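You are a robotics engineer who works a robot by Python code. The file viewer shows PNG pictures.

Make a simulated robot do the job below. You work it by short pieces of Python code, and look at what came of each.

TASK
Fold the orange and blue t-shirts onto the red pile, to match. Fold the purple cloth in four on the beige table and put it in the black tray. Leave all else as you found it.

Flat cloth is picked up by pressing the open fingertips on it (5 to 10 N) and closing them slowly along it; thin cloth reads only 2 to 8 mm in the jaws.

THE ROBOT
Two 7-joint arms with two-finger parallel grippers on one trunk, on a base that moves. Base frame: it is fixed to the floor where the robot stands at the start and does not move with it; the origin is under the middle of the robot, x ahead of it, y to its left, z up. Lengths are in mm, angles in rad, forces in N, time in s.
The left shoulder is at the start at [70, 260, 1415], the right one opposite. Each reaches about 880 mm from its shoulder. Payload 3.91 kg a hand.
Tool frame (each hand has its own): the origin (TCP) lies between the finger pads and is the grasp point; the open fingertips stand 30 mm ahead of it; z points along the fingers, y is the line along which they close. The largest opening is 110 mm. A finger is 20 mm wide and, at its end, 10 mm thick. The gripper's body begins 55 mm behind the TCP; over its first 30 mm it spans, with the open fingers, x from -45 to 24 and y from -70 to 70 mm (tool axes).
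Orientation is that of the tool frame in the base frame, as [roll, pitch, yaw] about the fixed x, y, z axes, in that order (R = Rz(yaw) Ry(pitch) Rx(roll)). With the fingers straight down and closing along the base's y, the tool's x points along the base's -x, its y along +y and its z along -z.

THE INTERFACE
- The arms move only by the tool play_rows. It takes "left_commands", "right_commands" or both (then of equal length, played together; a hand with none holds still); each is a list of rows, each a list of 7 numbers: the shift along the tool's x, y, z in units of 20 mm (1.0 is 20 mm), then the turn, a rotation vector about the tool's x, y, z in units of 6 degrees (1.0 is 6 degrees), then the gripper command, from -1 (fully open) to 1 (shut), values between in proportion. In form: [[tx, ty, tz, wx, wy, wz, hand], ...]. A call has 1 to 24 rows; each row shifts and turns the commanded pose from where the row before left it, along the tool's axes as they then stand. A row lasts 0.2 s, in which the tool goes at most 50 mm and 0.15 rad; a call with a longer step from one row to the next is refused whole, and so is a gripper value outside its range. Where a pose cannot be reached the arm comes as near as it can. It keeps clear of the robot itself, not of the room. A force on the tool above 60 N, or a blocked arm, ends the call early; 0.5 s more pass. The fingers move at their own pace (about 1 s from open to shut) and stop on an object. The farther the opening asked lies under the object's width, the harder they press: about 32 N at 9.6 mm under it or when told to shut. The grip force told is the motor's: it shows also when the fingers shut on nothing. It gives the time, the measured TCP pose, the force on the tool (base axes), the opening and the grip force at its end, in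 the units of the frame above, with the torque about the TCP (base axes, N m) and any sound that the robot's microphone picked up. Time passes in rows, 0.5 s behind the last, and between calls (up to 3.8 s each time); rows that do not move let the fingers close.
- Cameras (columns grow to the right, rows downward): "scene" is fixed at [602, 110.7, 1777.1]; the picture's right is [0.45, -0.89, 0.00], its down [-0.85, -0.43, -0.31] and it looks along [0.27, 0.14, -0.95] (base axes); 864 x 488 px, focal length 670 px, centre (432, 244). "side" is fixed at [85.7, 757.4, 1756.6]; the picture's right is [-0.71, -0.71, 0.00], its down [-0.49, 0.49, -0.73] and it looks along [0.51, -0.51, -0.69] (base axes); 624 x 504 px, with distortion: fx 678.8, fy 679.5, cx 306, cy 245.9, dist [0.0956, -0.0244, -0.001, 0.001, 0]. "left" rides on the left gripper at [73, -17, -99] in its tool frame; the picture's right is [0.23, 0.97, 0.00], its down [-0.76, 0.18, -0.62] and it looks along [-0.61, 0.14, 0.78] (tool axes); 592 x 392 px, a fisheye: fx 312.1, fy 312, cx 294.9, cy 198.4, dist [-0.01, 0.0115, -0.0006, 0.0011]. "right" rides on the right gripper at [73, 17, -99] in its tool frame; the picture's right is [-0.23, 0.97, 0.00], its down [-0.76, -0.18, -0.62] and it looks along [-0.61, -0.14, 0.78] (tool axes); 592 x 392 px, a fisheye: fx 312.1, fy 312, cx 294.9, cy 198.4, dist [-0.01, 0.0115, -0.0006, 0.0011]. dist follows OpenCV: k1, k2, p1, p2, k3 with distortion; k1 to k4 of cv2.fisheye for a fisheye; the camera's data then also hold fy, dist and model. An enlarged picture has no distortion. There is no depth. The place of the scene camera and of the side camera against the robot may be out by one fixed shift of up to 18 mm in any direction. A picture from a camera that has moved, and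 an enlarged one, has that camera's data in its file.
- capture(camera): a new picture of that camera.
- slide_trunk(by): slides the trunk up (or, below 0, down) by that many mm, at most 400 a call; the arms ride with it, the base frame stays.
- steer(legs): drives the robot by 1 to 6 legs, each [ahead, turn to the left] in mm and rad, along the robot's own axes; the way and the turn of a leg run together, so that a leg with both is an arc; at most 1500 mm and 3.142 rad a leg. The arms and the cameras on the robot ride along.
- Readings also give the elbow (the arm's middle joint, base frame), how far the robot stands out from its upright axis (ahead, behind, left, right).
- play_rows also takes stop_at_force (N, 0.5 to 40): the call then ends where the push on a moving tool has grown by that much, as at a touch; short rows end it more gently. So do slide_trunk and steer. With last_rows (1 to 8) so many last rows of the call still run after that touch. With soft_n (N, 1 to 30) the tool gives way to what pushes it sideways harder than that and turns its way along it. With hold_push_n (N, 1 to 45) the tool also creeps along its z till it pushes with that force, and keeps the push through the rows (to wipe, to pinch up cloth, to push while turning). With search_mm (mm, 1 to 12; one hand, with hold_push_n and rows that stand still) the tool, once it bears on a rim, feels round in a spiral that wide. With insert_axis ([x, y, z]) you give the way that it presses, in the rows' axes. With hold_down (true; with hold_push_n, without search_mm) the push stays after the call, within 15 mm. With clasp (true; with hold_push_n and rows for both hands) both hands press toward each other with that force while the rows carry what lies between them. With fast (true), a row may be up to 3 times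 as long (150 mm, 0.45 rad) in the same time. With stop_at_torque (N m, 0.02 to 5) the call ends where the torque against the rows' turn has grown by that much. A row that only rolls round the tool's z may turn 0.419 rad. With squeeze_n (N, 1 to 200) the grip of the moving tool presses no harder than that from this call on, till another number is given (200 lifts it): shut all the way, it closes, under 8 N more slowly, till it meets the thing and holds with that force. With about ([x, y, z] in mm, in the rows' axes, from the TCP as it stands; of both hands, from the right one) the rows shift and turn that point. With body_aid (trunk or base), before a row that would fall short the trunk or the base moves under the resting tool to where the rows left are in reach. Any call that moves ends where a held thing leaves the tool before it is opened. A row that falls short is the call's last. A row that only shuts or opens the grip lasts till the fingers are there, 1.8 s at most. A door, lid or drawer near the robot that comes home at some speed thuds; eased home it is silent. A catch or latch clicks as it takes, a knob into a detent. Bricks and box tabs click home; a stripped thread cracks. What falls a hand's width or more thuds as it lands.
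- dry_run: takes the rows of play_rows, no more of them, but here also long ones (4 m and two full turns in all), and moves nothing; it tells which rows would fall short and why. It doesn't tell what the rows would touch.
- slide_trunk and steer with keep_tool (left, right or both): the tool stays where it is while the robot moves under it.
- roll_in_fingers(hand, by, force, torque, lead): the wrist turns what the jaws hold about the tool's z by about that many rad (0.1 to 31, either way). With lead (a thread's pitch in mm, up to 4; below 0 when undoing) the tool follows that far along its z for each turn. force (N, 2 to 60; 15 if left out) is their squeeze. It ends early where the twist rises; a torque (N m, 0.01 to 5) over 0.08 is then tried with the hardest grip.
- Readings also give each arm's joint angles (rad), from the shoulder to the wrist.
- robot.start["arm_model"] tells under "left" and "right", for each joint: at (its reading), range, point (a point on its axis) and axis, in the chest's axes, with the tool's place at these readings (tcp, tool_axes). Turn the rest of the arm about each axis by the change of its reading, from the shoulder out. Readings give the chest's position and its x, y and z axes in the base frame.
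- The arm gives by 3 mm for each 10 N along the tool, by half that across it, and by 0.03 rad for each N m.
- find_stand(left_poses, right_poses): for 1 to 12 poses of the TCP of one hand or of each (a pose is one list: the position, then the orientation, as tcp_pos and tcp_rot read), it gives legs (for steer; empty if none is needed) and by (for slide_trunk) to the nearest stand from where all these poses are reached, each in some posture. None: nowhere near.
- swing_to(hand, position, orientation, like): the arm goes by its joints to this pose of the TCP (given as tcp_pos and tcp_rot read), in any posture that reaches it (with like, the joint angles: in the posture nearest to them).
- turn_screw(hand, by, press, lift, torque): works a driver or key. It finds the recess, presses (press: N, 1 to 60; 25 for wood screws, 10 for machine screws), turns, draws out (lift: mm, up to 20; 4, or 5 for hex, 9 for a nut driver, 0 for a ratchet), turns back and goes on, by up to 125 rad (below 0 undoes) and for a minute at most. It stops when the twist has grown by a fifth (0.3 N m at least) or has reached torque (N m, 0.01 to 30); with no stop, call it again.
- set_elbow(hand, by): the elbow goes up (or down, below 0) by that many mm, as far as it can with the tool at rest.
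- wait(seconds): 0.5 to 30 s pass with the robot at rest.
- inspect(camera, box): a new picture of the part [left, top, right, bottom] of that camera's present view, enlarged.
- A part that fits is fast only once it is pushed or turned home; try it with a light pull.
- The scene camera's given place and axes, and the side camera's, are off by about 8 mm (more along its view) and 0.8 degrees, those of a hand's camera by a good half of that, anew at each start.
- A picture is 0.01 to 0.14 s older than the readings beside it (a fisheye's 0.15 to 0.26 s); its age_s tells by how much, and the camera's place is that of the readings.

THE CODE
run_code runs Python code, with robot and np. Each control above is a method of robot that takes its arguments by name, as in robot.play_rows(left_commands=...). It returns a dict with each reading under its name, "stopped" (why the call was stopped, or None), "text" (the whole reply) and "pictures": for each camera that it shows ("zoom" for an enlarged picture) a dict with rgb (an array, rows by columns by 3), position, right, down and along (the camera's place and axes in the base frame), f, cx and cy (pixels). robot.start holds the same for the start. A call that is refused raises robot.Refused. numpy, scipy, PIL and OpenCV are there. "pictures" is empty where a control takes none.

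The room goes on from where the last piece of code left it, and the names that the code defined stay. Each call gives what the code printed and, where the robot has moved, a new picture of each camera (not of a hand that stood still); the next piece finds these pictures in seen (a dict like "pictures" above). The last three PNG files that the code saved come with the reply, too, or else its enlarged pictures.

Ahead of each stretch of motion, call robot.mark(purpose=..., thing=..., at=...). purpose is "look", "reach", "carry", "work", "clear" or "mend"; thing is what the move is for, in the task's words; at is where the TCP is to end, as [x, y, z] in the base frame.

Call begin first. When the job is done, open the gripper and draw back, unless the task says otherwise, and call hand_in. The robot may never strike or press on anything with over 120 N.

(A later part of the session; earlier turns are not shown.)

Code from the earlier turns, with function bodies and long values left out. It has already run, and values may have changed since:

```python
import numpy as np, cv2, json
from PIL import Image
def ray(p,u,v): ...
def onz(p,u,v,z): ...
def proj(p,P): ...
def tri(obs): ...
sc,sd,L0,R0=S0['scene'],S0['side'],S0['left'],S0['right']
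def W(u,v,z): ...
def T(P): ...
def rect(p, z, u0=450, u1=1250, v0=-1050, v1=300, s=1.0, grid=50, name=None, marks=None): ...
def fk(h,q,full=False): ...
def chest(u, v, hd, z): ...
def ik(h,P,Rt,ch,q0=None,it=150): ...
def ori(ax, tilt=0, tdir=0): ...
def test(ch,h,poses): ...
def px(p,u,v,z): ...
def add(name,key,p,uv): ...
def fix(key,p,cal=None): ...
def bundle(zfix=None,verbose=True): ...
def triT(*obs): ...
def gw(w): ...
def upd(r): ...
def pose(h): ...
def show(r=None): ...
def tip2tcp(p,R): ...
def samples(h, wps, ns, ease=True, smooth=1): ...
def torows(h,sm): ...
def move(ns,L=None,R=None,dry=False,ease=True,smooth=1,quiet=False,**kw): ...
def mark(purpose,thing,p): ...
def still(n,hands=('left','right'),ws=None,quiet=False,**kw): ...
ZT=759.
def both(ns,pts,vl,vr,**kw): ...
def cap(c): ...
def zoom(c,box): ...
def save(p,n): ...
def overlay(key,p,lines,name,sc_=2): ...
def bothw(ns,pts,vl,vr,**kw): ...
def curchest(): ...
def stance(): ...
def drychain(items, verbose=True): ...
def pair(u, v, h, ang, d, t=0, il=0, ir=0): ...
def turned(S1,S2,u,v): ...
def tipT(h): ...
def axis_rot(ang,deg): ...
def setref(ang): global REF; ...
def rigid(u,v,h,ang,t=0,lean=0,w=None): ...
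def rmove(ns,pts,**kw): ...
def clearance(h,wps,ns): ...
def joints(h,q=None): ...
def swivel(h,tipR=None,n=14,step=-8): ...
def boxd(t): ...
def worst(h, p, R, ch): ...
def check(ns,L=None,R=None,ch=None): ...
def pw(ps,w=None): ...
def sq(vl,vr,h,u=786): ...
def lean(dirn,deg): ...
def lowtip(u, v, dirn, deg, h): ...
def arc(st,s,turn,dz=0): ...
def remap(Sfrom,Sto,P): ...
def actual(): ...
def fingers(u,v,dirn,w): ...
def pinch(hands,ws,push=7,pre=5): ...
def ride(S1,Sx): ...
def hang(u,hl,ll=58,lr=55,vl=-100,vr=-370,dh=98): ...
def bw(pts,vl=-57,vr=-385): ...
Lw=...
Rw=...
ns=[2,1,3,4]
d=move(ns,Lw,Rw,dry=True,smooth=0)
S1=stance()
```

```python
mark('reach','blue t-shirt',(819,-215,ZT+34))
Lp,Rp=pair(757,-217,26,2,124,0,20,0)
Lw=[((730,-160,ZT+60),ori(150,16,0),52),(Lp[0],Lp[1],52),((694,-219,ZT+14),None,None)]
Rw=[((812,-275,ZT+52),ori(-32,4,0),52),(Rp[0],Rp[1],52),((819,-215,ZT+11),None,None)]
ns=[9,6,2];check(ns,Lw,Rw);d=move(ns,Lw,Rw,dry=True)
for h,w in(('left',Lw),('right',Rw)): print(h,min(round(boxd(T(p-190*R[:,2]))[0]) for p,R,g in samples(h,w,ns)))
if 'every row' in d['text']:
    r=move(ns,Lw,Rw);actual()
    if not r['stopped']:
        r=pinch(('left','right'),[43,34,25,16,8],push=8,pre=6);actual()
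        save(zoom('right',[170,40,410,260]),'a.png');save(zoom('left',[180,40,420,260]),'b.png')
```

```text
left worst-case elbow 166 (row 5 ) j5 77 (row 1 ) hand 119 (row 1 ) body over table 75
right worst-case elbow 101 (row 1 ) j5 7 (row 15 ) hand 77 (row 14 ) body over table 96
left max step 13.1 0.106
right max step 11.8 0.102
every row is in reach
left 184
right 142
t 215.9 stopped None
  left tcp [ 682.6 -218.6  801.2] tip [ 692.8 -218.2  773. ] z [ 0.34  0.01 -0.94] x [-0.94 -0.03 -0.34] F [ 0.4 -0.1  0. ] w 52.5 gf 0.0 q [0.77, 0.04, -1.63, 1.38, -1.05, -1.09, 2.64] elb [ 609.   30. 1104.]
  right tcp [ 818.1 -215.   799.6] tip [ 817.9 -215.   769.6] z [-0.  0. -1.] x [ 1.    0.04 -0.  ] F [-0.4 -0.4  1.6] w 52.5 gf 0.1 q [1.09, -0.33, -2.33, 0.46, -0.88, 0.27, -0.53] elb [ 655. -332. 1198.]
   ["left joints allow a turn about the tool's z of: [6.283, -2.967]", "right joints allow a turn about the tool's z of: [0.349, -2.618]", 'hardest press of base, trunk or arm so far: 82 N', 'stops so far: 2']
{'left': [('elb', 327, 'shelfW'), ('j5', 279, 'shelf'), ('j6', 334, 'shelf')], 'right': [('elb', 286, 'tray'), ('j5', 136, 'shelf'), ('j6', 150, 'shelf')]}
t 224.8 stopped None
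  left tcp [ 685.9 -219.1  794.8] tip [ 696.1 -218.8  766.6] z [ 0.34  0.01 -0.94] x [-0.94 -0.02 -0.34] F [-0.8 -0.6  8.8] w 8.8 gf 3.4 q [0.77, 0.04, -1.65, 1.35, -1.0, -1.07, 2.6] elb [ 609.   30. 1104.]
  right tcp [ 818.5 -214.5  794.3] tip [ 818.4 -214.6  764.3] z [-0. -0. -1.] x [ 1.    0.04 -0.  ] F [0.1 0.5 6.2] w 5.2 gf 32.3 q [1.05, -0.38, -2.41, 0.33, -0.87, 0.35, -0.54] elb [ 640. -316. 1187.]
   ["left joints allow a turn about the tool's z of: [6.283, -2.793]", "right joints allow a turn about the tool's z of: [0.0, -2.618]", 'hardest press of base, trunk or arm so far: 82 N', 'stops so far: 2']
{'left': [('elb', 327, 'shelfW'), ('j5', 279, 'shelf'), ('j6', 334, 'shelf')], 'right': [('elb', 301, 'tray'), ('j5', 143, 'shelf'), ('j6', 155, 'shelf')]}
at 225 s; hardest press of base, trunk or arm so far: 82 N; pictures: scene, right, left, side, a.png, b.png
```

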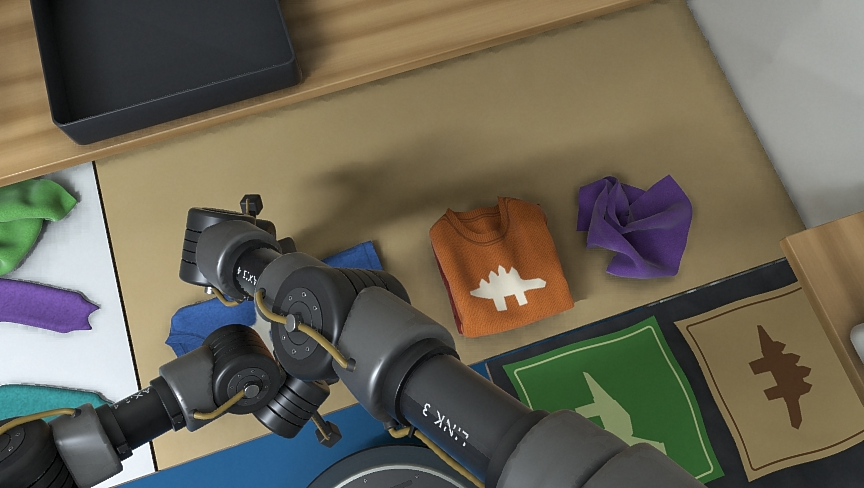

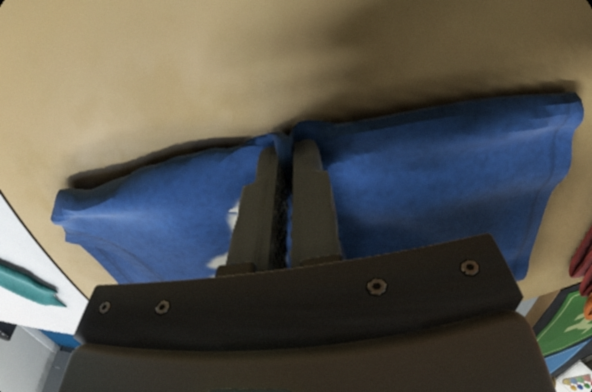

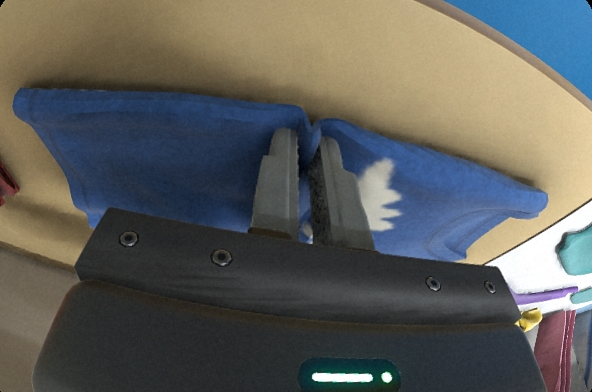

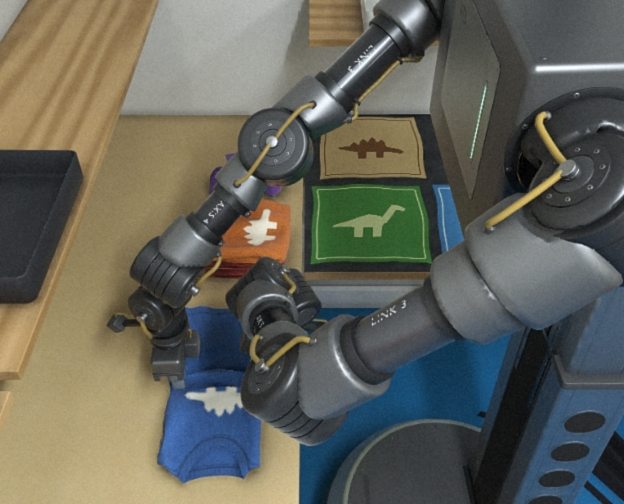

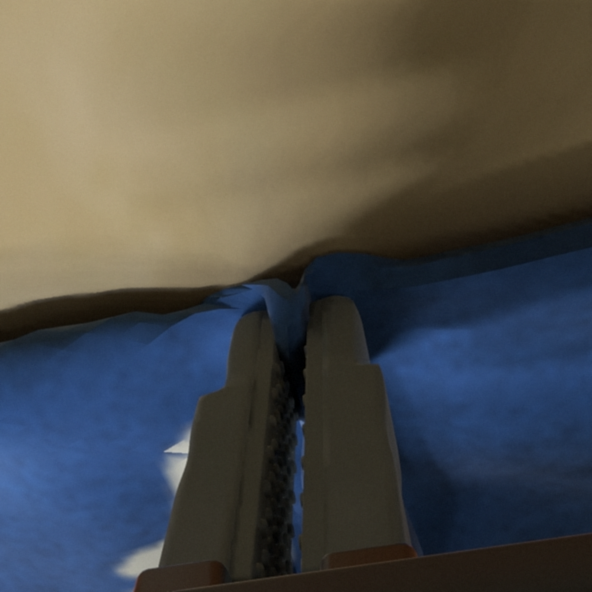

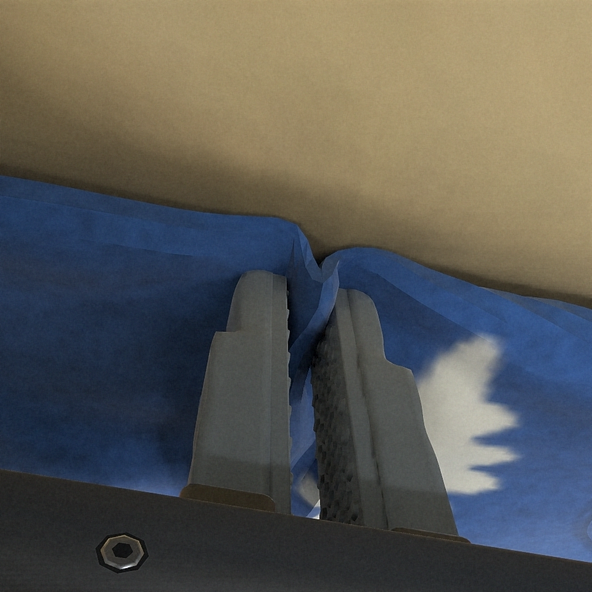

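```python
mark('work','blue t-shirt',(795,-262,ZT+303))
r=upd(robot.slide_trunk(by=46));print(r['stopped'],[float(x) for x in stance()]);actual()
setref(2)
pts=[(748,-213,125,-20,8,0),(750,-210,205,-42,18,0),(762,-210,272,-54,26,0)];ns=[6,6,5]
ps=[rigid(*p) for p in pts];Lw=[p[0] for p in ps];Rw=[p[1] for p in ps]
check(ns,Lw,Rw);d=move(ns,Lw,Rw,dry=True)
wd=min(round(boxd(T(p-190*R[:,2]))[0]) for p,R,g in samples('right',Rw,ns));print(wd)
if 'every row' in d['text'] and wd>120:
    r=move(ns,Lw,Rw);actual()
    save(zoom('left',[150,0,400,240]),'a.png');save(zoom('right',[220,10,460,260]),'b.png')
```

```text
None [282.1, -220.6, 1.0, 1424.8]
{'left': [('elb', 326, 'shelfW'), ('j5', 273, 'shelf'), ('j6', 321, 'shelf')], 'right': [('elb', 308, 'tray'), ('j5', 140, 'shelf'), ('j6', 129, 'shelf')]}
left worst-case elbow 180 (row 7 ) j5 190 (row 1 ) hand 180 (row 17 ) body over table 119
right worst-case elbow 127 (row 16 ) j5 5 (row 1 ) hand 55 (row 8 ) body over table 141
left max step 16.0 0.077
right max step 15.4 0.077
every row is in reach
127
t 230.1 stopped None
  left tcp [ 710.  -159.7 1058.2] tip [ 726.1 -160.7 1032.9] z [ 0.54 -0.03 -0.84] x [-0.43  0.85 -0.3 ] F [-0.7 -0.7  0.1] w 5.5 gf 27.1 q [1.63, -0.16, -2.24, 2.12, -1.32, -0.75, 2.88] elb [ 718.  -35. 1427.]
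  right tcp [ 787.9 -268.6 1058. ] tip [ 798.3 -260.9 1030.9] z [ 0.35  0.26 -0.9 ] x [ 0.59 -0.81 -0.  ] F [-0.7  0.6  1.1] w 5.0 gf 32.6 q [1.31, 0.35, -1.64, 1.88, -1.16, -0.62, 0.76] elb [ 710. -574. 1326.]
   ["left joints allow a turn about the tool's z of: [5.934, -0.175]", "right joints allow a turn about the tool's z of: [2.269, -4.014]", 'hardest press of base, trunk or arm so far: 82 N', 'stops so far: 2']
{'left': [('elb', 319, 'shelfW'), ('j5', 354, 'tray'), ('j6', 336, 'tray')], 'right': [('elb', 315, 'shelf'), ('j5', 244, 'tray'), ('j6', 229, 'tray')]}
at 231 s; hardest press of base, trunk or arm so far: 82 N; pictures: scene, right, left, side, a.png, b.png
```

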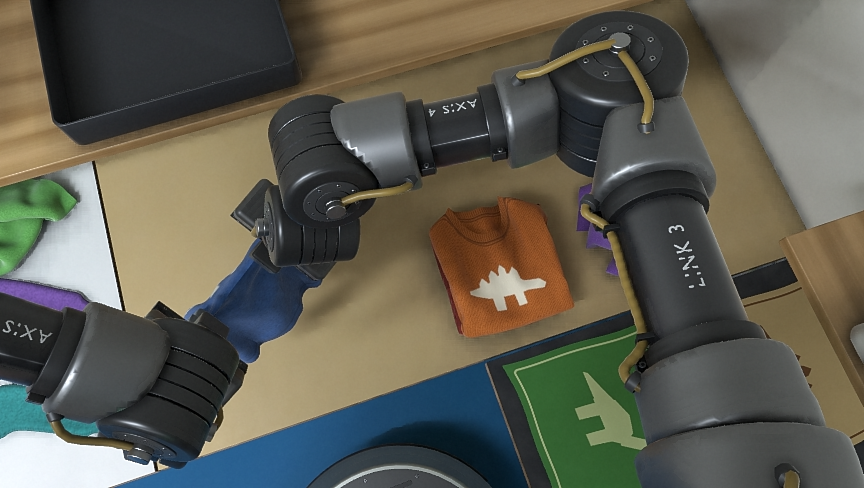

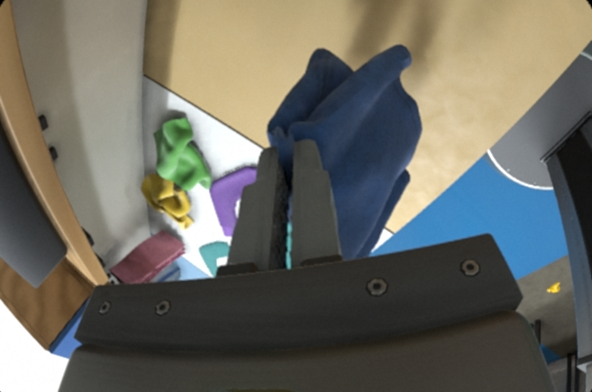

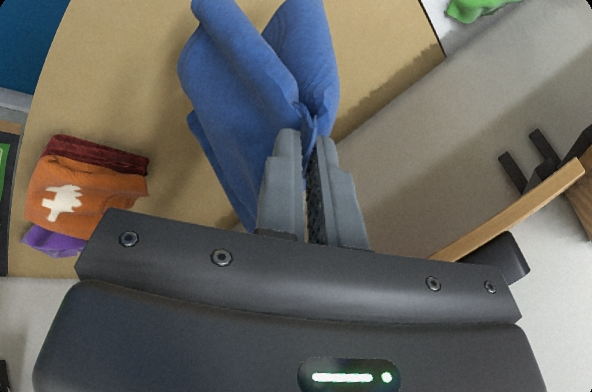

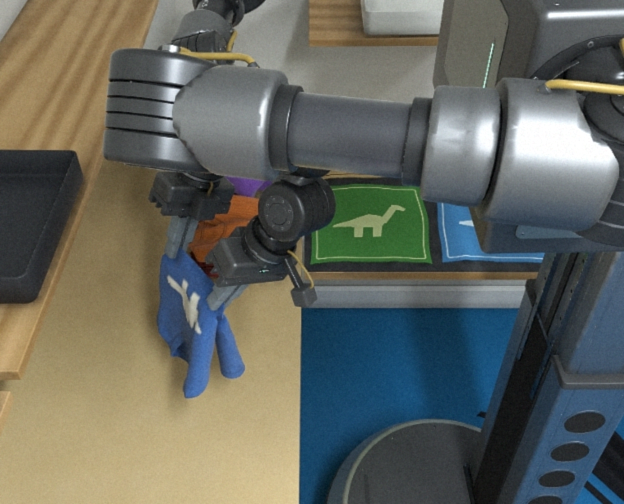

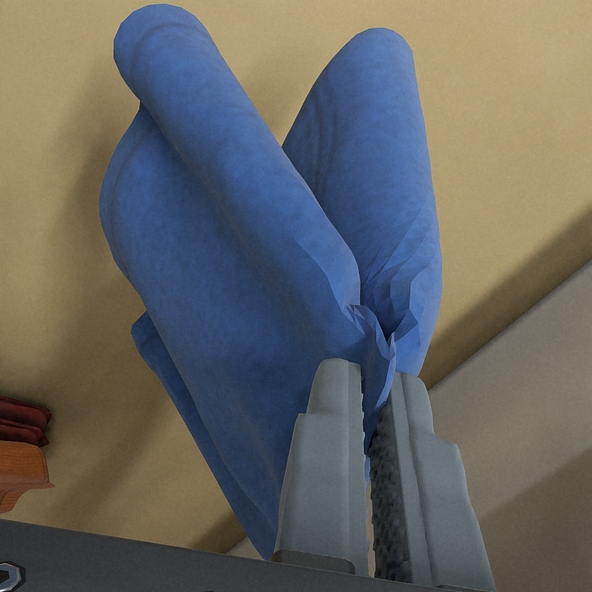

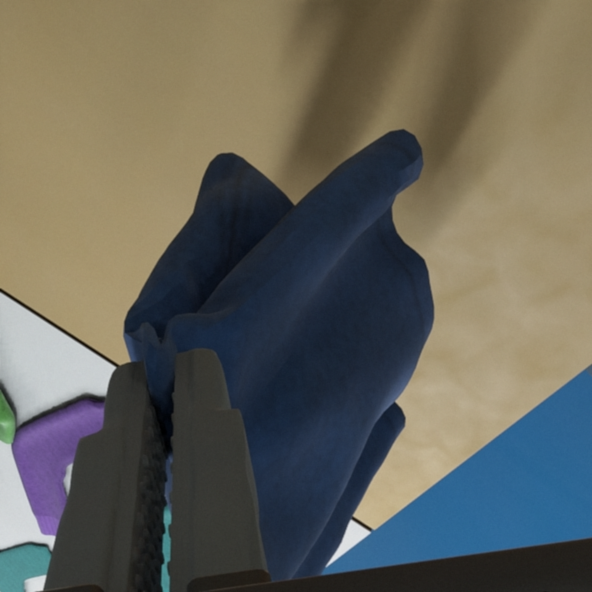

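```python
S1=stance()
lay=[(790,-535,282,-90,32),(878,-545,268,-90,36),(876,-545,208,-90,36),(830,-545,202,-90,36),(745,-545,148,-90,37),(678,-545,98,-90,40),(650,-545,82,-90,42),(618,-545,86,-90,42)]
for s_,tn in((0,-36),(-45,-36),(-45,-40),(0,-32)):
    S2=arc(S1,s_,tn)
    ps=[(S2,*[x[:2] for x in rigid(*p)]) for p in lay]
    print(s_,tn,[float(x) for x in S2],drychain(ps,False)['text'][:200],[worst('right',tip2tcp(*p[2]),p[2][1],chest(*S2))[0] for p in ps])
    print(ride(S1,S2))
```

```text
0 -36 [281.8, -221.0, -35.0, 1424.5] every row is in reach [32, 79, 88, 52, 14, -3, -8, -16]
[([334, 397, 359], [677.0, -433.0, 1033.0], [635.0, -321.0, 1119.0]), ([173, 272, 260], [676.0, -557.0, 1031.0], [621.0, -630.0, 1147.0])]
-45 -36 [239.5, -208.1, -35.0, 1424.5] every row is in reach [64, 132, 156, 95, 44, 22, 15, 3]
[([360, 436, 400], [634.0, -420.0, 1033.0], [592.0, -308.0, 1119.0]), ([177, 272, 271], [634.0, -544.0, 1031.0], [579.0, -618.0, 1147.0])]
-45 -40 [240.1, -206.6, -39.0, 1424.5] right hand would fall short: row 3 (row 3: joint 2, 3 at its end (1 is at the shoulder); short by 11.0 mm and 0.0 rad; another posture of the arm reaches the last pose; with body_aid the robot looks f [81, 166, 216, 120, 61, 36, 28, 15]
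[([366, 433, 410], [619.0, -446.0, 1033.0], [585.0, -331.0, 1119.0]), ([175, 253, 253], [610.0, -569.0, 1031.0], [550.0, -639.0, 1147.0])]
0 -32 [281.8, -221.0, -31.0, 1424.5] every row is in reach [20, 62, 68, 36, 3, -12, -17, -24]
[([331, 385, 350], [691.0, -405.0, 1033.0], [641.0, -296.0, 1119.0]), ([176, 292, 279], [699.0, -529.0, 1031.0], [649.0, -606.0, 1147.0])]
at 231 s; hardest press of base, trunk or arm so far: 82 N; pictures: scene, side
```

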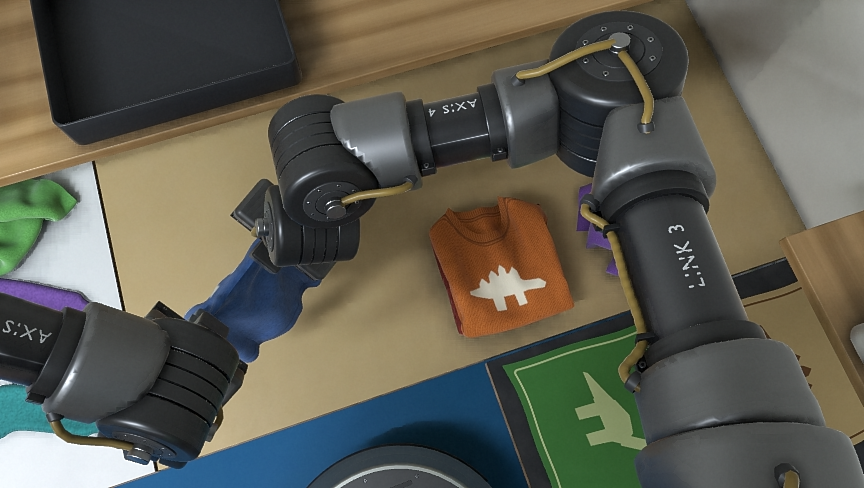

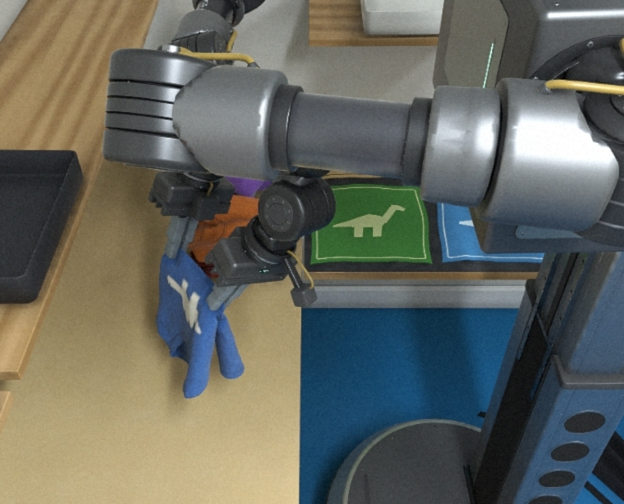

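```python
mark('carry','blue t-shirt',(860,-607,ZT+290))
r=upd(robot.steer(legs=[[-35,np.deg2rad(-36)]]));print(r['stopped'],[float(x) for x in stance()]);actual()
def rw(pts):
    ps=[rigid(*p) for p in pts];return [p[0] for p in ps],[p[1] for p in ps]
Lw,Rw=rw([(770,-535,286,-90,31),(850,-545,282,-90,35),(882,-545,250,-90,36)]);ns=[5,4,4]
check(ns,Lw,Rw);d=move(ns,Lw,Rw,dry=True)
if 'every row' in d['text']:
    r=move(ns,Lw,Rw);actual()
```

```text
None [247.1, -211.1, -35.4, 1424.9]
{'left': [('elb', 356, 'tray'), ('j5', 430, 'tray'), ('j6', 394, 'tray')], 'right': [('elb', 174, 'tray2'), ('j5', 266, 'tray2'), ('j6', 265, 'shelf2')]}
left worst-case elbow 111 (row 8 ) j5 62 (row 13 ) hand 39 (row 13 ) body over table 268
right worst-case elbow 17 (row 1 ) j5 98 (row 6 ) hand 48 (row 13 ) body over table 277
left max step 31.8 0.019
right max step 31.9 0.021
every row is in reach
t 237.5 stopped None
  left tcp [ 866.5 -473.8 1031.7] tip [ 883.1 -484.  1008.9] z [ 0.55 -0.34 -0.76] x [ 0.2   0.94 -0.28] F [-0.2  0.4  0.2] w 5.2 gf 27.2 q [1.5, 0.24, -2.14, 1.48, -0.76, -0.7, 1.68] elb [ 796. -201. 1382.]
  right tcp [ 865.4 -605.1 1032.3] tip [ 882.8 -605.  1007.9] z [ 0.58  0.   -0.81] x [ 0.01 -1.    0.  ] F [-0.7  0.4  0.7] w 5.0 gf 32.2 q [1.28, -0.1, -1.66, 0.61, -0.67, -0.14, 0.0] elb [ 484. -614. 1315.]
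   ["left joints allow a turn about the tool's z of: [4.887, -4.538]", "right joints allow a turn about the tool's z of: [4.189, -3.84]", 'hardest press of base, trunk or arm so far: 82 N', 'stops so far: 2']
{'left': [('elb', 268, 'tray'), ('j5', 200, 'tray'), ('j6', 186, 'tray')], 'right': [('elb', 246, 'tray2'), ('j5', 248, 'shelf2'), ('j6', 198, 'shelf')]}
at 238 s; hardest press of base, trunk or arm so far: 82 N; pictures: scene, right, left, side
```

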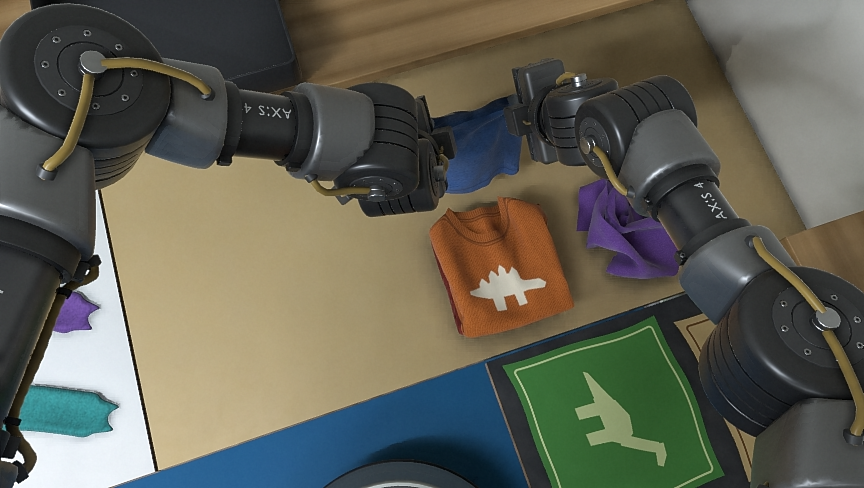

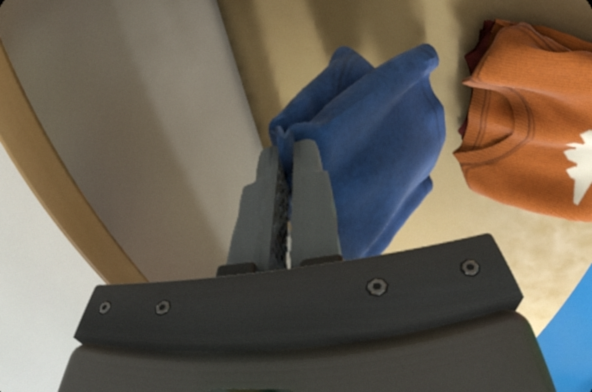

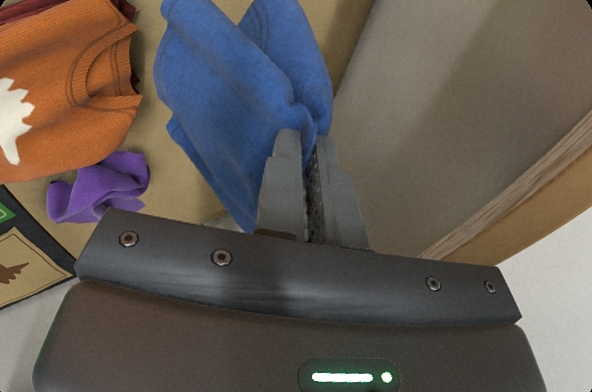

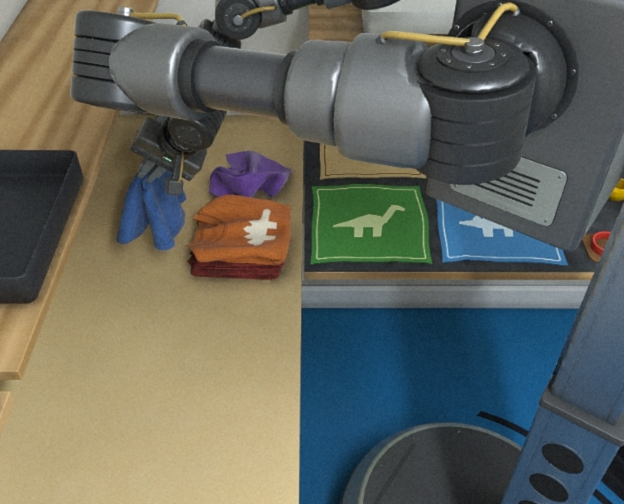

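```python
Rr_,Ll_,Sc_,Sd_=seen['right'],seen['left'],seen['scene'],seen['side']
print('hem R',triT(('right',Rr_,436,55),('scene',Sc_,517,172),('left',Ll_,168,128)))
print('hem mid',triT(('right',Rr_,445,135),('scene',Sc_,470,192),('left',Ll_,155,78)))
print('hem L',triT(('right',Rr_,432,181),('side',Sd_,166,248)))
print('collar R',triT(('right',Rr_,464,82),('scene',Sc_,500,197),('left',Ll_,140,98)))
print('collar L',triT(('right',Rr_,453,152),('scene',Sc_,447,208),('left',Ll_,137,27)))
save(zoom('side',[100,160,300,300]),'a.png')
```

```text
hem R (array([ 853., -615.,  851.]), [2.9, 3.2, 3.3])
hem mid (array([ 845., -540.,  854.]), [2.2, 2.7, 4.4])
hem L (array([ 867., -471.,  835.]), [8.4, 8.4])
collar R (array([ 832., -584.,  825.]), [1.8, 2.1, 3.1])
collar L (array([ 841., -504.,  821.]), [1.6, 1.7, 2.3])
at 238 s; hardest press of base, trunk or arm so far: 82 N; pictures: a.png
```

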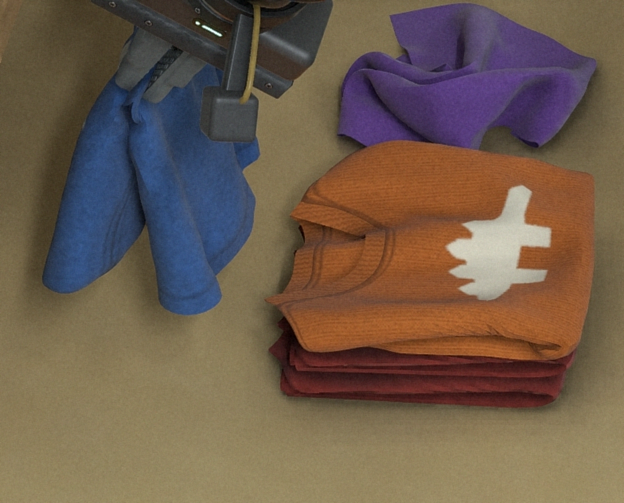

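```python
mark('carry','blue t-shirt',(650,-607,ZT+122))
Lw,Rw=rw([(886,-546,210,-90,37),(830,-546,203,-90,37),(755,-546,158,-90,38),(705,-546,120,-90,40),(676,-547,98,-90,41)]);ns=[4,5,5,4,4]
check(ns,Lw,Rw);d=move(ns,Lw,Rw,dry=True)
if 'every row' in d['text']:
    r=move(ns,Lw,Rw);actual()
    Za=zoom('scene',[400,160,620,350]);save(Za,'b.png')
    rect(fix('scene',Za),ZT+85,u0=620,u1=900,v0=-680,v1=-420,s=2.5,grid=20,name='a.png')
```

```text
left worst-case elbow 110 (row 1 ) j5 61 (row 1 ) hand 37 (row 1 ) body over table 107
right worst-case elbow 16 (row 22 ) j5 39 (row 14 ) hand 44 (row 2 ) body over table 116
left max step 17.6 0.009
right max step 17.6 0.009
every row is in reach
t 243.5 stopped None
  left tcp [ 657.1 -475.2  879.8] tip [ 675.7 -485.4  858.6] z [ 0.62 -0.34 -0.71] x [ 0.22  0.94 -0.25] F [-0.   0.3  0.3] w 5.2 gf 26.4 q [1.04, -0.1, -2.14, 1.33, -0.96, -1.18, 1.95] elb [ 676. -272. 1222.]
  right tcp [ 656.  -607.6  878.8] tip [ 675.6 -607.5  856.1] z [ 0.65  0.   -0.76] x [ 0. -1. -0.] F [-0.5  0.6  1.2] w 5.0 gf 32.2 q [0.94, 0.42, -1.84, 1.39, -0.12, -0.52, -0.12] elb [ 315. -731. 1208.]
   ["left joints allow a turn about the tool's z of: [5.411, -4.014]", "right joints allow a turn about the tool's z of: [4.712, -3.316]", 'hardest press of base, trunk or arm so far: 82 N', 'stops so far: 2']
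{'left': [('elb', 270, 'tray'), ('j5', 358, 'shelf2'), ('j6', 379, 'shelf2')], 'right': [('elb', 88, 'tray2'), ('j5', 139, 'shelf2'), ('j6', 187, 'shelf2')]}
at 244 s; hardest press of base, trunk or arm so far: 82 N; pictures: scene, right, left, side, b.png, a.png
```

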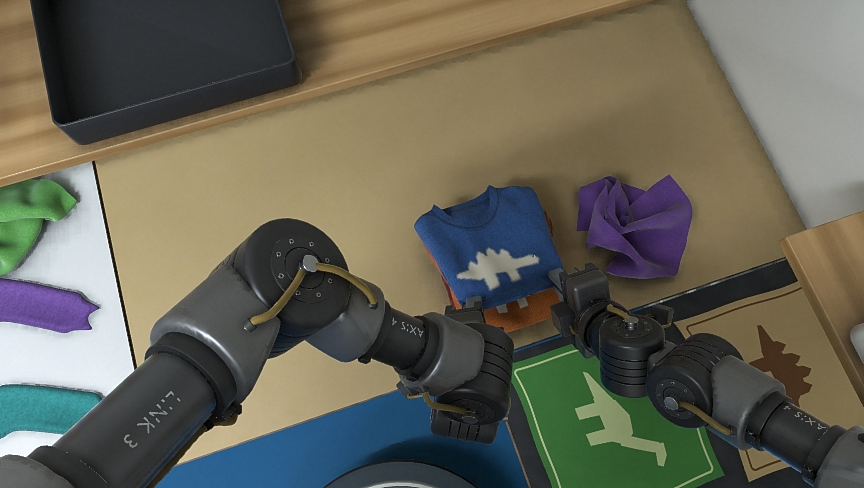

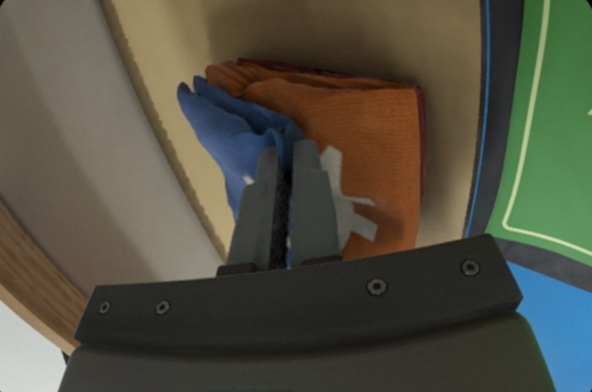

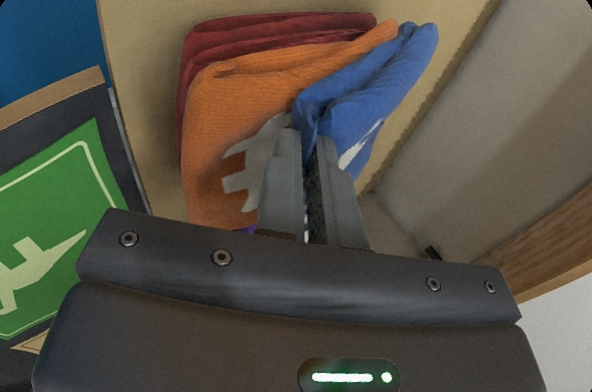

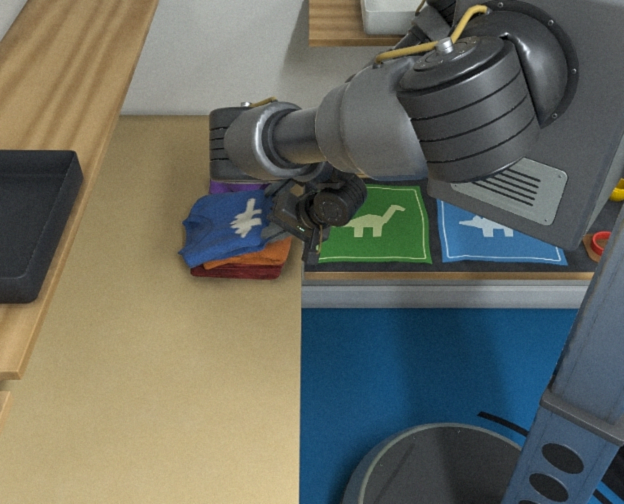

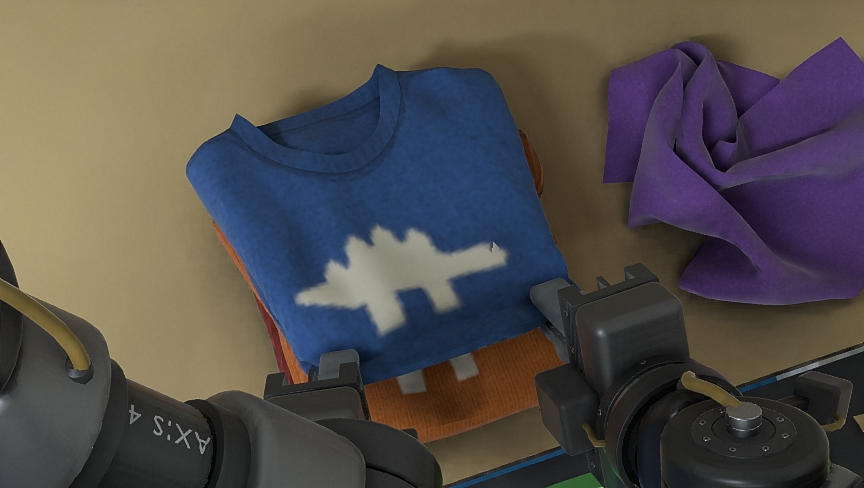

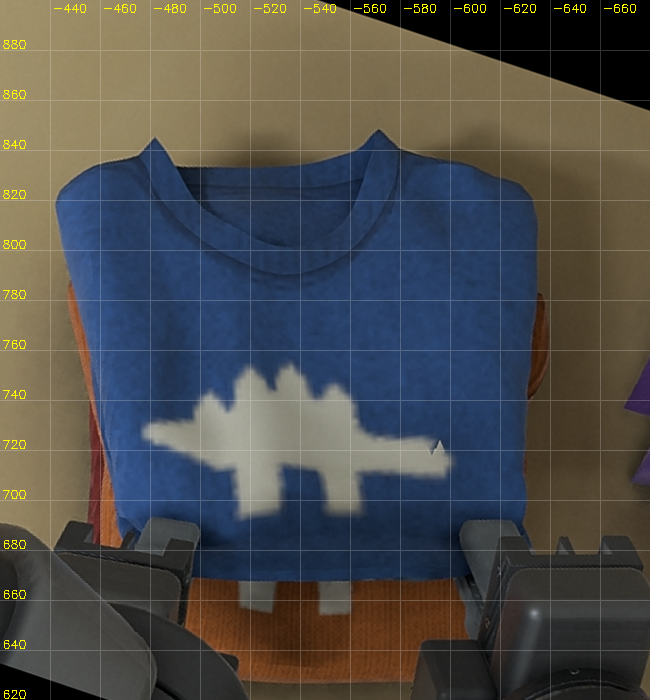

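```python
mark('carry','blue t-shirt',(632,-610,ZT+100))
r=upd(robot.set_elbow(hand='right',by=-100));print(r['stopped']);actual()
if not r['stopped']:
    Lw,Rw=rw([(656,-550,79,-92.5,42)]);check(5,Lw,Rw);d=move(5,Lw,Rw,dry=True)
    if 'every row' in d['text']:
        r=move(5,Lw,Rw,smooth=0);actual()
        Za=zoom('scene',[400,160,620,350])
        rect(fix('scene',Za),ZT+78,u0=620,u1=900,v0=-680,v1=-420,s=2.5,grid=20,name='a.png')
        save(zoom('right',[130,30,450,280]),'b.png');save(zoom('left',[150,0,480,260]),'c.png')
```

```text
None
{'left': [('elb', 271, 'tray'), ('j5', 360, 'shelf2'), ('j6', 381, 'shelf2')], 'right': [('elb', 127, 'shelf2'), ('j5', 147, 'shelf2'), ('j6', 186, 'shelf2')]}
left worst-case elbow 174 (row 1 ) j5 251 (row 1 ) hand 287 (row 1 ) body over table 86
right worst-case elbow 15 (row 3 ) j5 47 (row 1 ) hand 122 (row 1 ) body over table 95
left max step 6.9 0.013
right max step 7.9 0.013
every row is in reach
t 247.1 stopped None
  left tcp [ 640.2 -478.1  859.1] tip [ 658.5 -489.2  838.1] z [ 0.61 -0.37 -0.7 ] x [ 0.27  0.93 -0.25] F [ 0.4 -0.1  0.2] w 5.2 gf 26.9 q [1.01, -0.12, -2.22, 1.29, -0.81, -1.18, 1.84] elb [ 664. -274. 1212.]
  right tcp [ 633.  -610.4  859.4] tip [ 652.9 -611.2  837. ] z [ 0.66 -0.03 -0.75] x [-0.04 -1.    0.  ] F [-0.2  0.4  1.1] w 5.0 gf 31.7 q [0.43, 0.39, -1.0, 1.39, -0.24, -0.61, -0.8] elb [ 219. -655. 1104.]
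   ["left joints allow a turn about the tool's z of: [5.236, -4.014]", "right joints allow a turn about the tool's z of: [2.443, -3.316]", 'hardest press of base, trunk or arm so far: 82 N', 'stops so far: 2']
{'left': [('elb', 281, 'tray'), ('j5', 368, 'shelf2'), ('j6', 388, 'shelf2')], 'right': [('elb', 130, 'shelf2'), ('j5', 161, 'shelf2'), ('j6', 197, 'shelf2')]}
at 247 s; hardest press of base, trunk or arm so far: 82 N; pictures: scene, right, left, side, a.png, b.png, c.png
```

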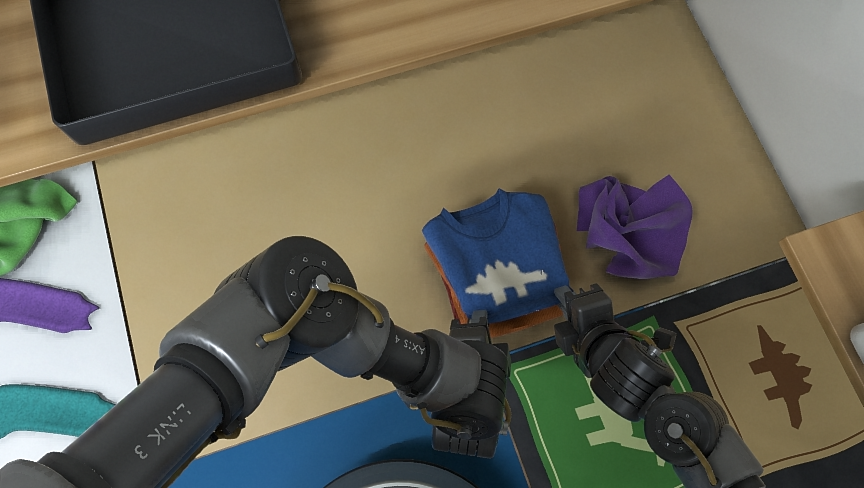

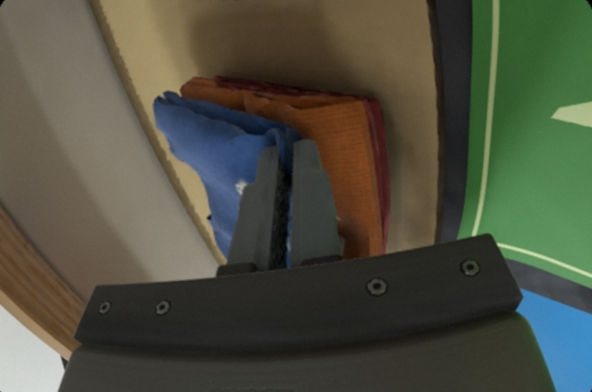

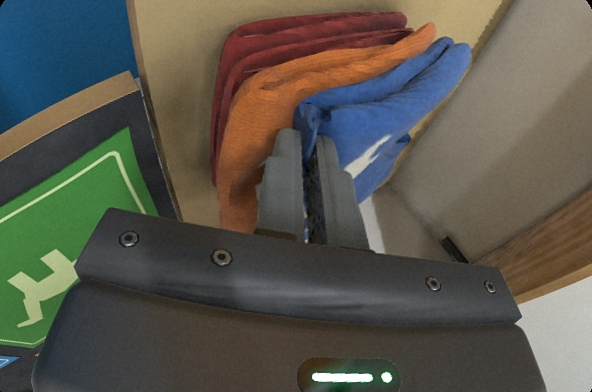

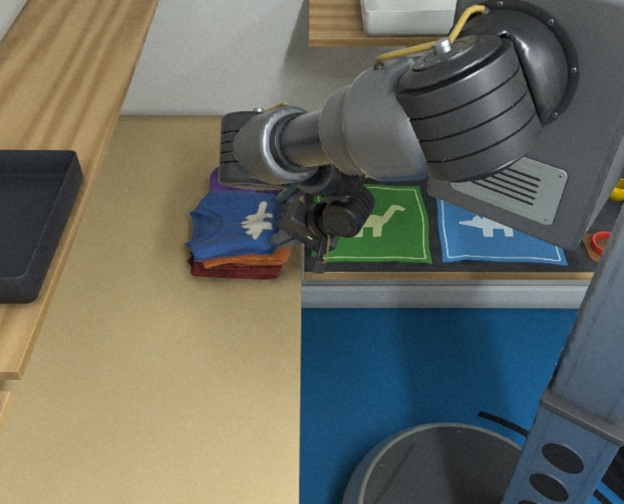

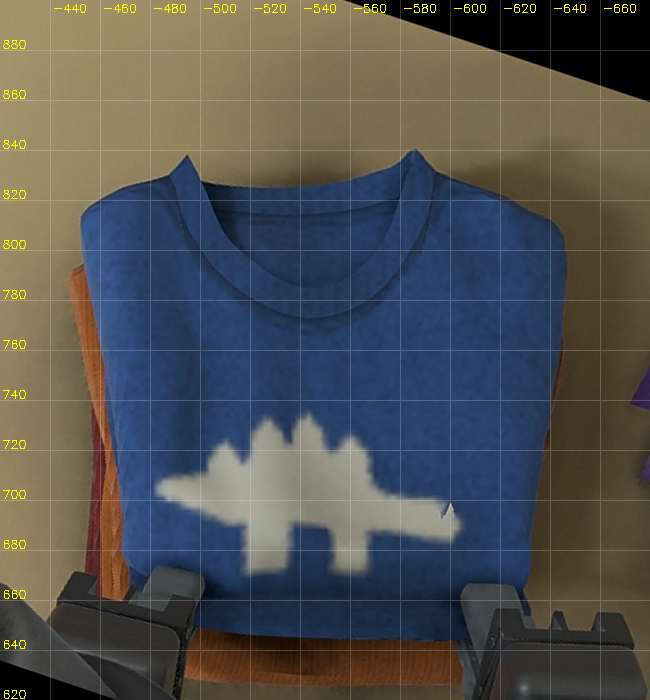

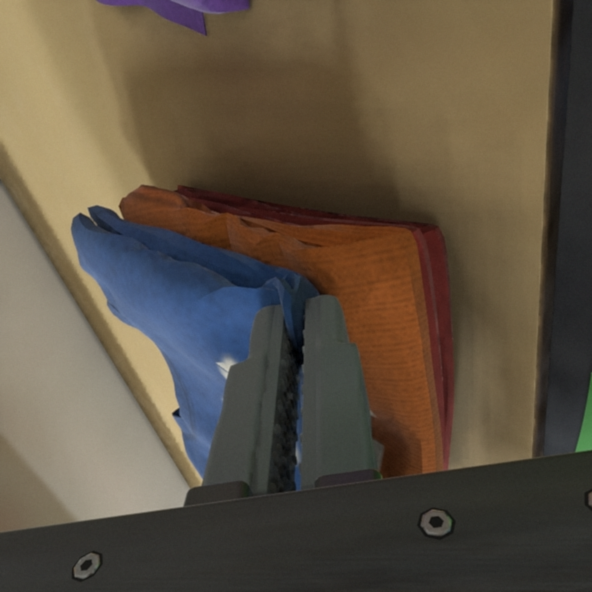

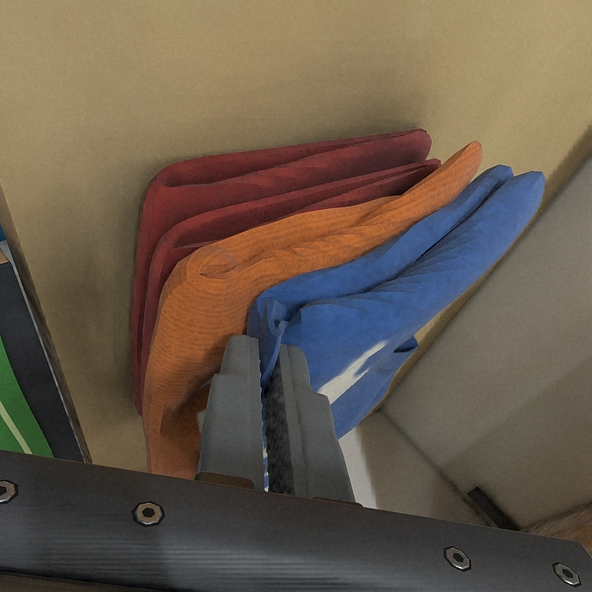

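```python
mark('clear','blue t-shirt',(590,-612,ZT+145))
pts=[(654,-550,77,-92.5,42,0,22),(626,-549,80,-92.5,42,0,22),(612,-548,122,-92.5,37,0,22)]
Lw,Rw=rw(pts);ns=[1,3,4];check(ns,Lw,Rw);d=move(ns,Lw,Rw,dry=True,smooth=0)
if 'every row' in d['text']:
    r=move(ns,Lw,Rw,smooth=0);actual()
    Za=zoom('scene',[400,160,620,350])
    rect(fix('scene',Za),ZT+75,u0=600,u1=900,v0=-680,v1=-420,s=2.5,grid=20,name='a.png')
    Zs_=zoom('side',[170,170,310,290]);save(Zs_,'b.png');save(zoom('left',[200,0,500,240]),'c.png')
```

```text
left worst-case elbow 177 (row 8 ) j5 254 (row 6 ) hand 282 (row 8 ) body over table 85
right worst-case elbow -4 (row 8 ) j5 44 (row 7 ) hand 107 (row 8 ) body over table 94
left max step 13.7 0.026
right max step 13.7 0.026
every row is in reach
t 249.4 stopped None
  left tcp [ 598.7 -476.8  904.7] tip [ 615.3 -487.7  882.2] z [ 0.55 -0.36 -0.75] x [ 0.25  0.93 -0.27] F [-0.2  0.2 -0.2] w 22.3 gf 0.1 q [0.93, -0.06, -1.88, 1.46, -1.18, -1.34, 1.92] elb [ 665. -252. 1191.]
  right tcp [ 592.3 -608.3  905. ] tip [ 610.2 -609.1  881. ] z [ 0.6  -0.03 -0.8 ] x [-0.04 -1.    0.  ] F [-0.5  0.4  0.9] w 22.1 gf 0.1 q [0.41, 0.49, -0.92, 1.66, -0.48, -0.82, -0.61] elb [ 189. -680. 1114.]
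   ["left joints allow a turn about the tool's z of: [5.585, -4.189]", "right joints allow a turn about the tool's z of: [2.793, -3.316]", 'hardest press of base, trunk or arm so far: 82 N', 'stops so far: 2']
{'left': [('elb', 275, 'tray'), ('j5', 357, 'shelf2'), ('j6', 379, 'shelf2')], 'right': [('elb', 106, 'shelf2'), ('j5', 138, 'shelf2'), ('j6', 184, 'shelf2')]}
at 249 s; hardest press of base, trunk or arm so far: 82 N; pictures: scene, right, left, side, a.png, b.png, c.png
```

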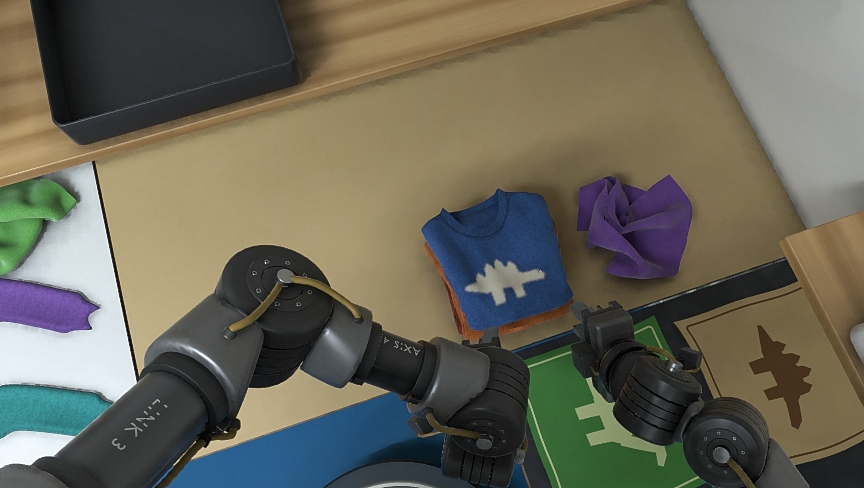

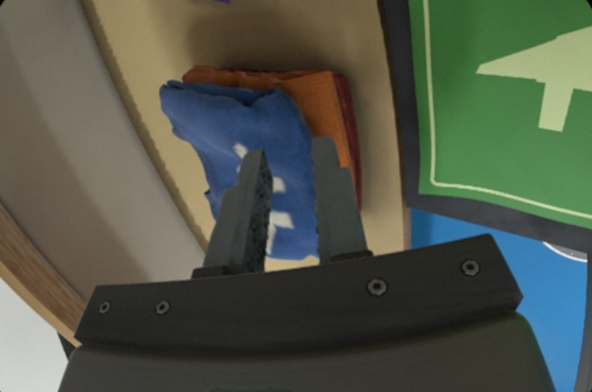

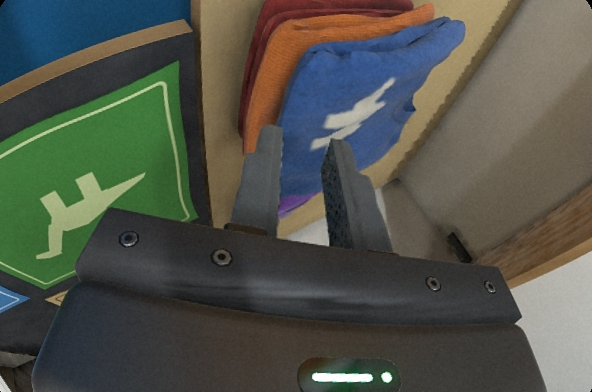

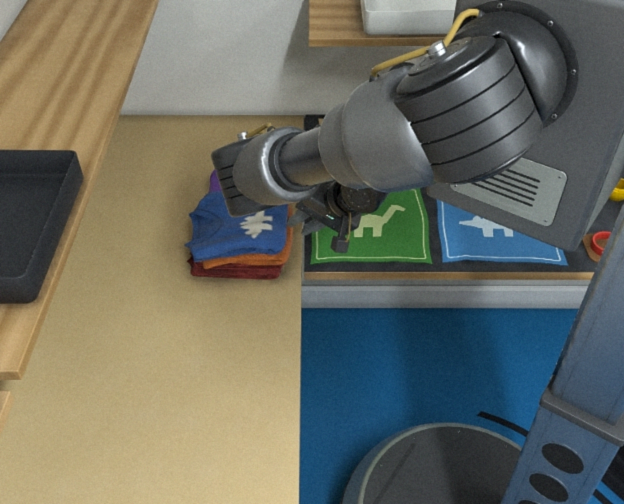

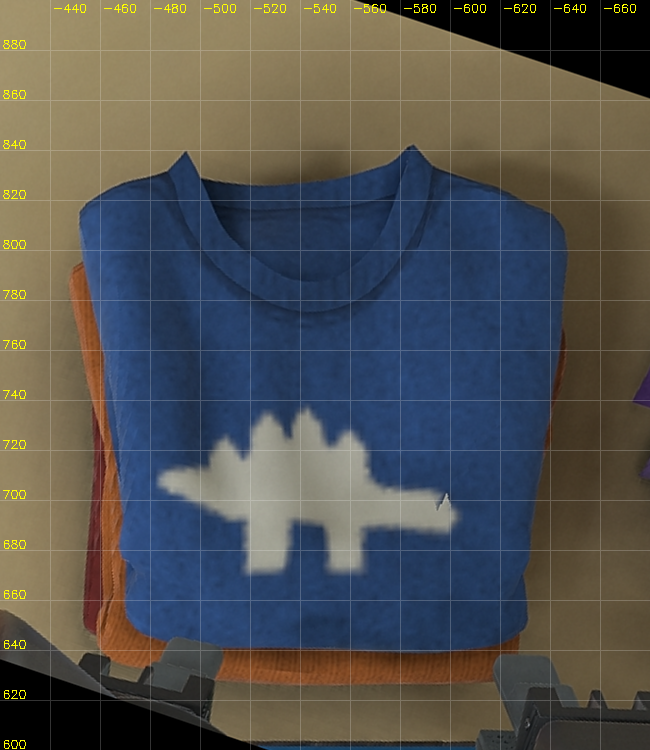

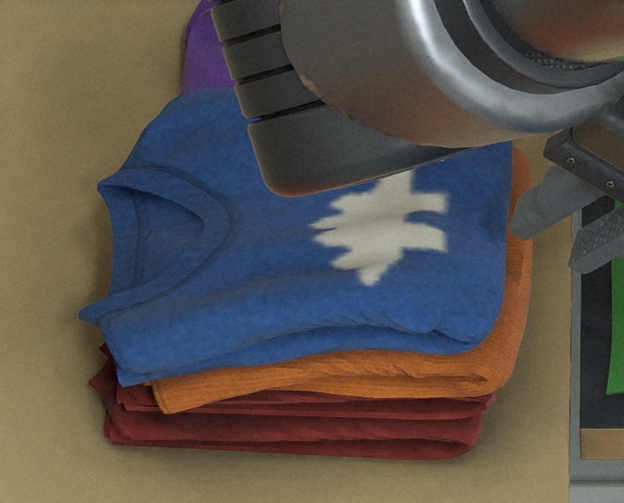

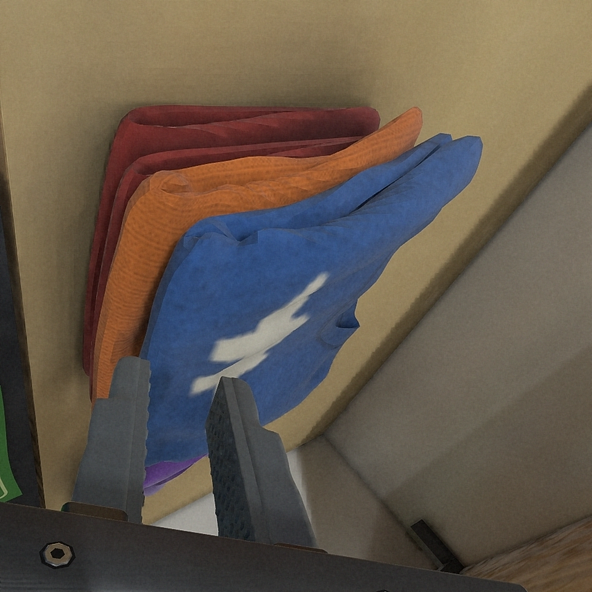

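```python
Pc=zoom('scene',[565,160,705,290]);save(Pc,'b.png')
rect(fix('scene',Pc),ZT+8,u0=620,u1=860,v0=-920,v1=-670,s=3.6,grid=20,name='a.png')
Ps=dict(sd);x0,y0=200,140
im=cv2.resize(np.ascontiguousarray(sd['rgb'][140:215,200:300]),None,fx=8,fy=8,interpolation=cv2.INTER_CUBIC);Image.fromarray(im).save('c.png')
```

```text
at 249 s; hardest press of base, trunk or arm so far: 82 N; pictures: b.png, a.png, c.png
```

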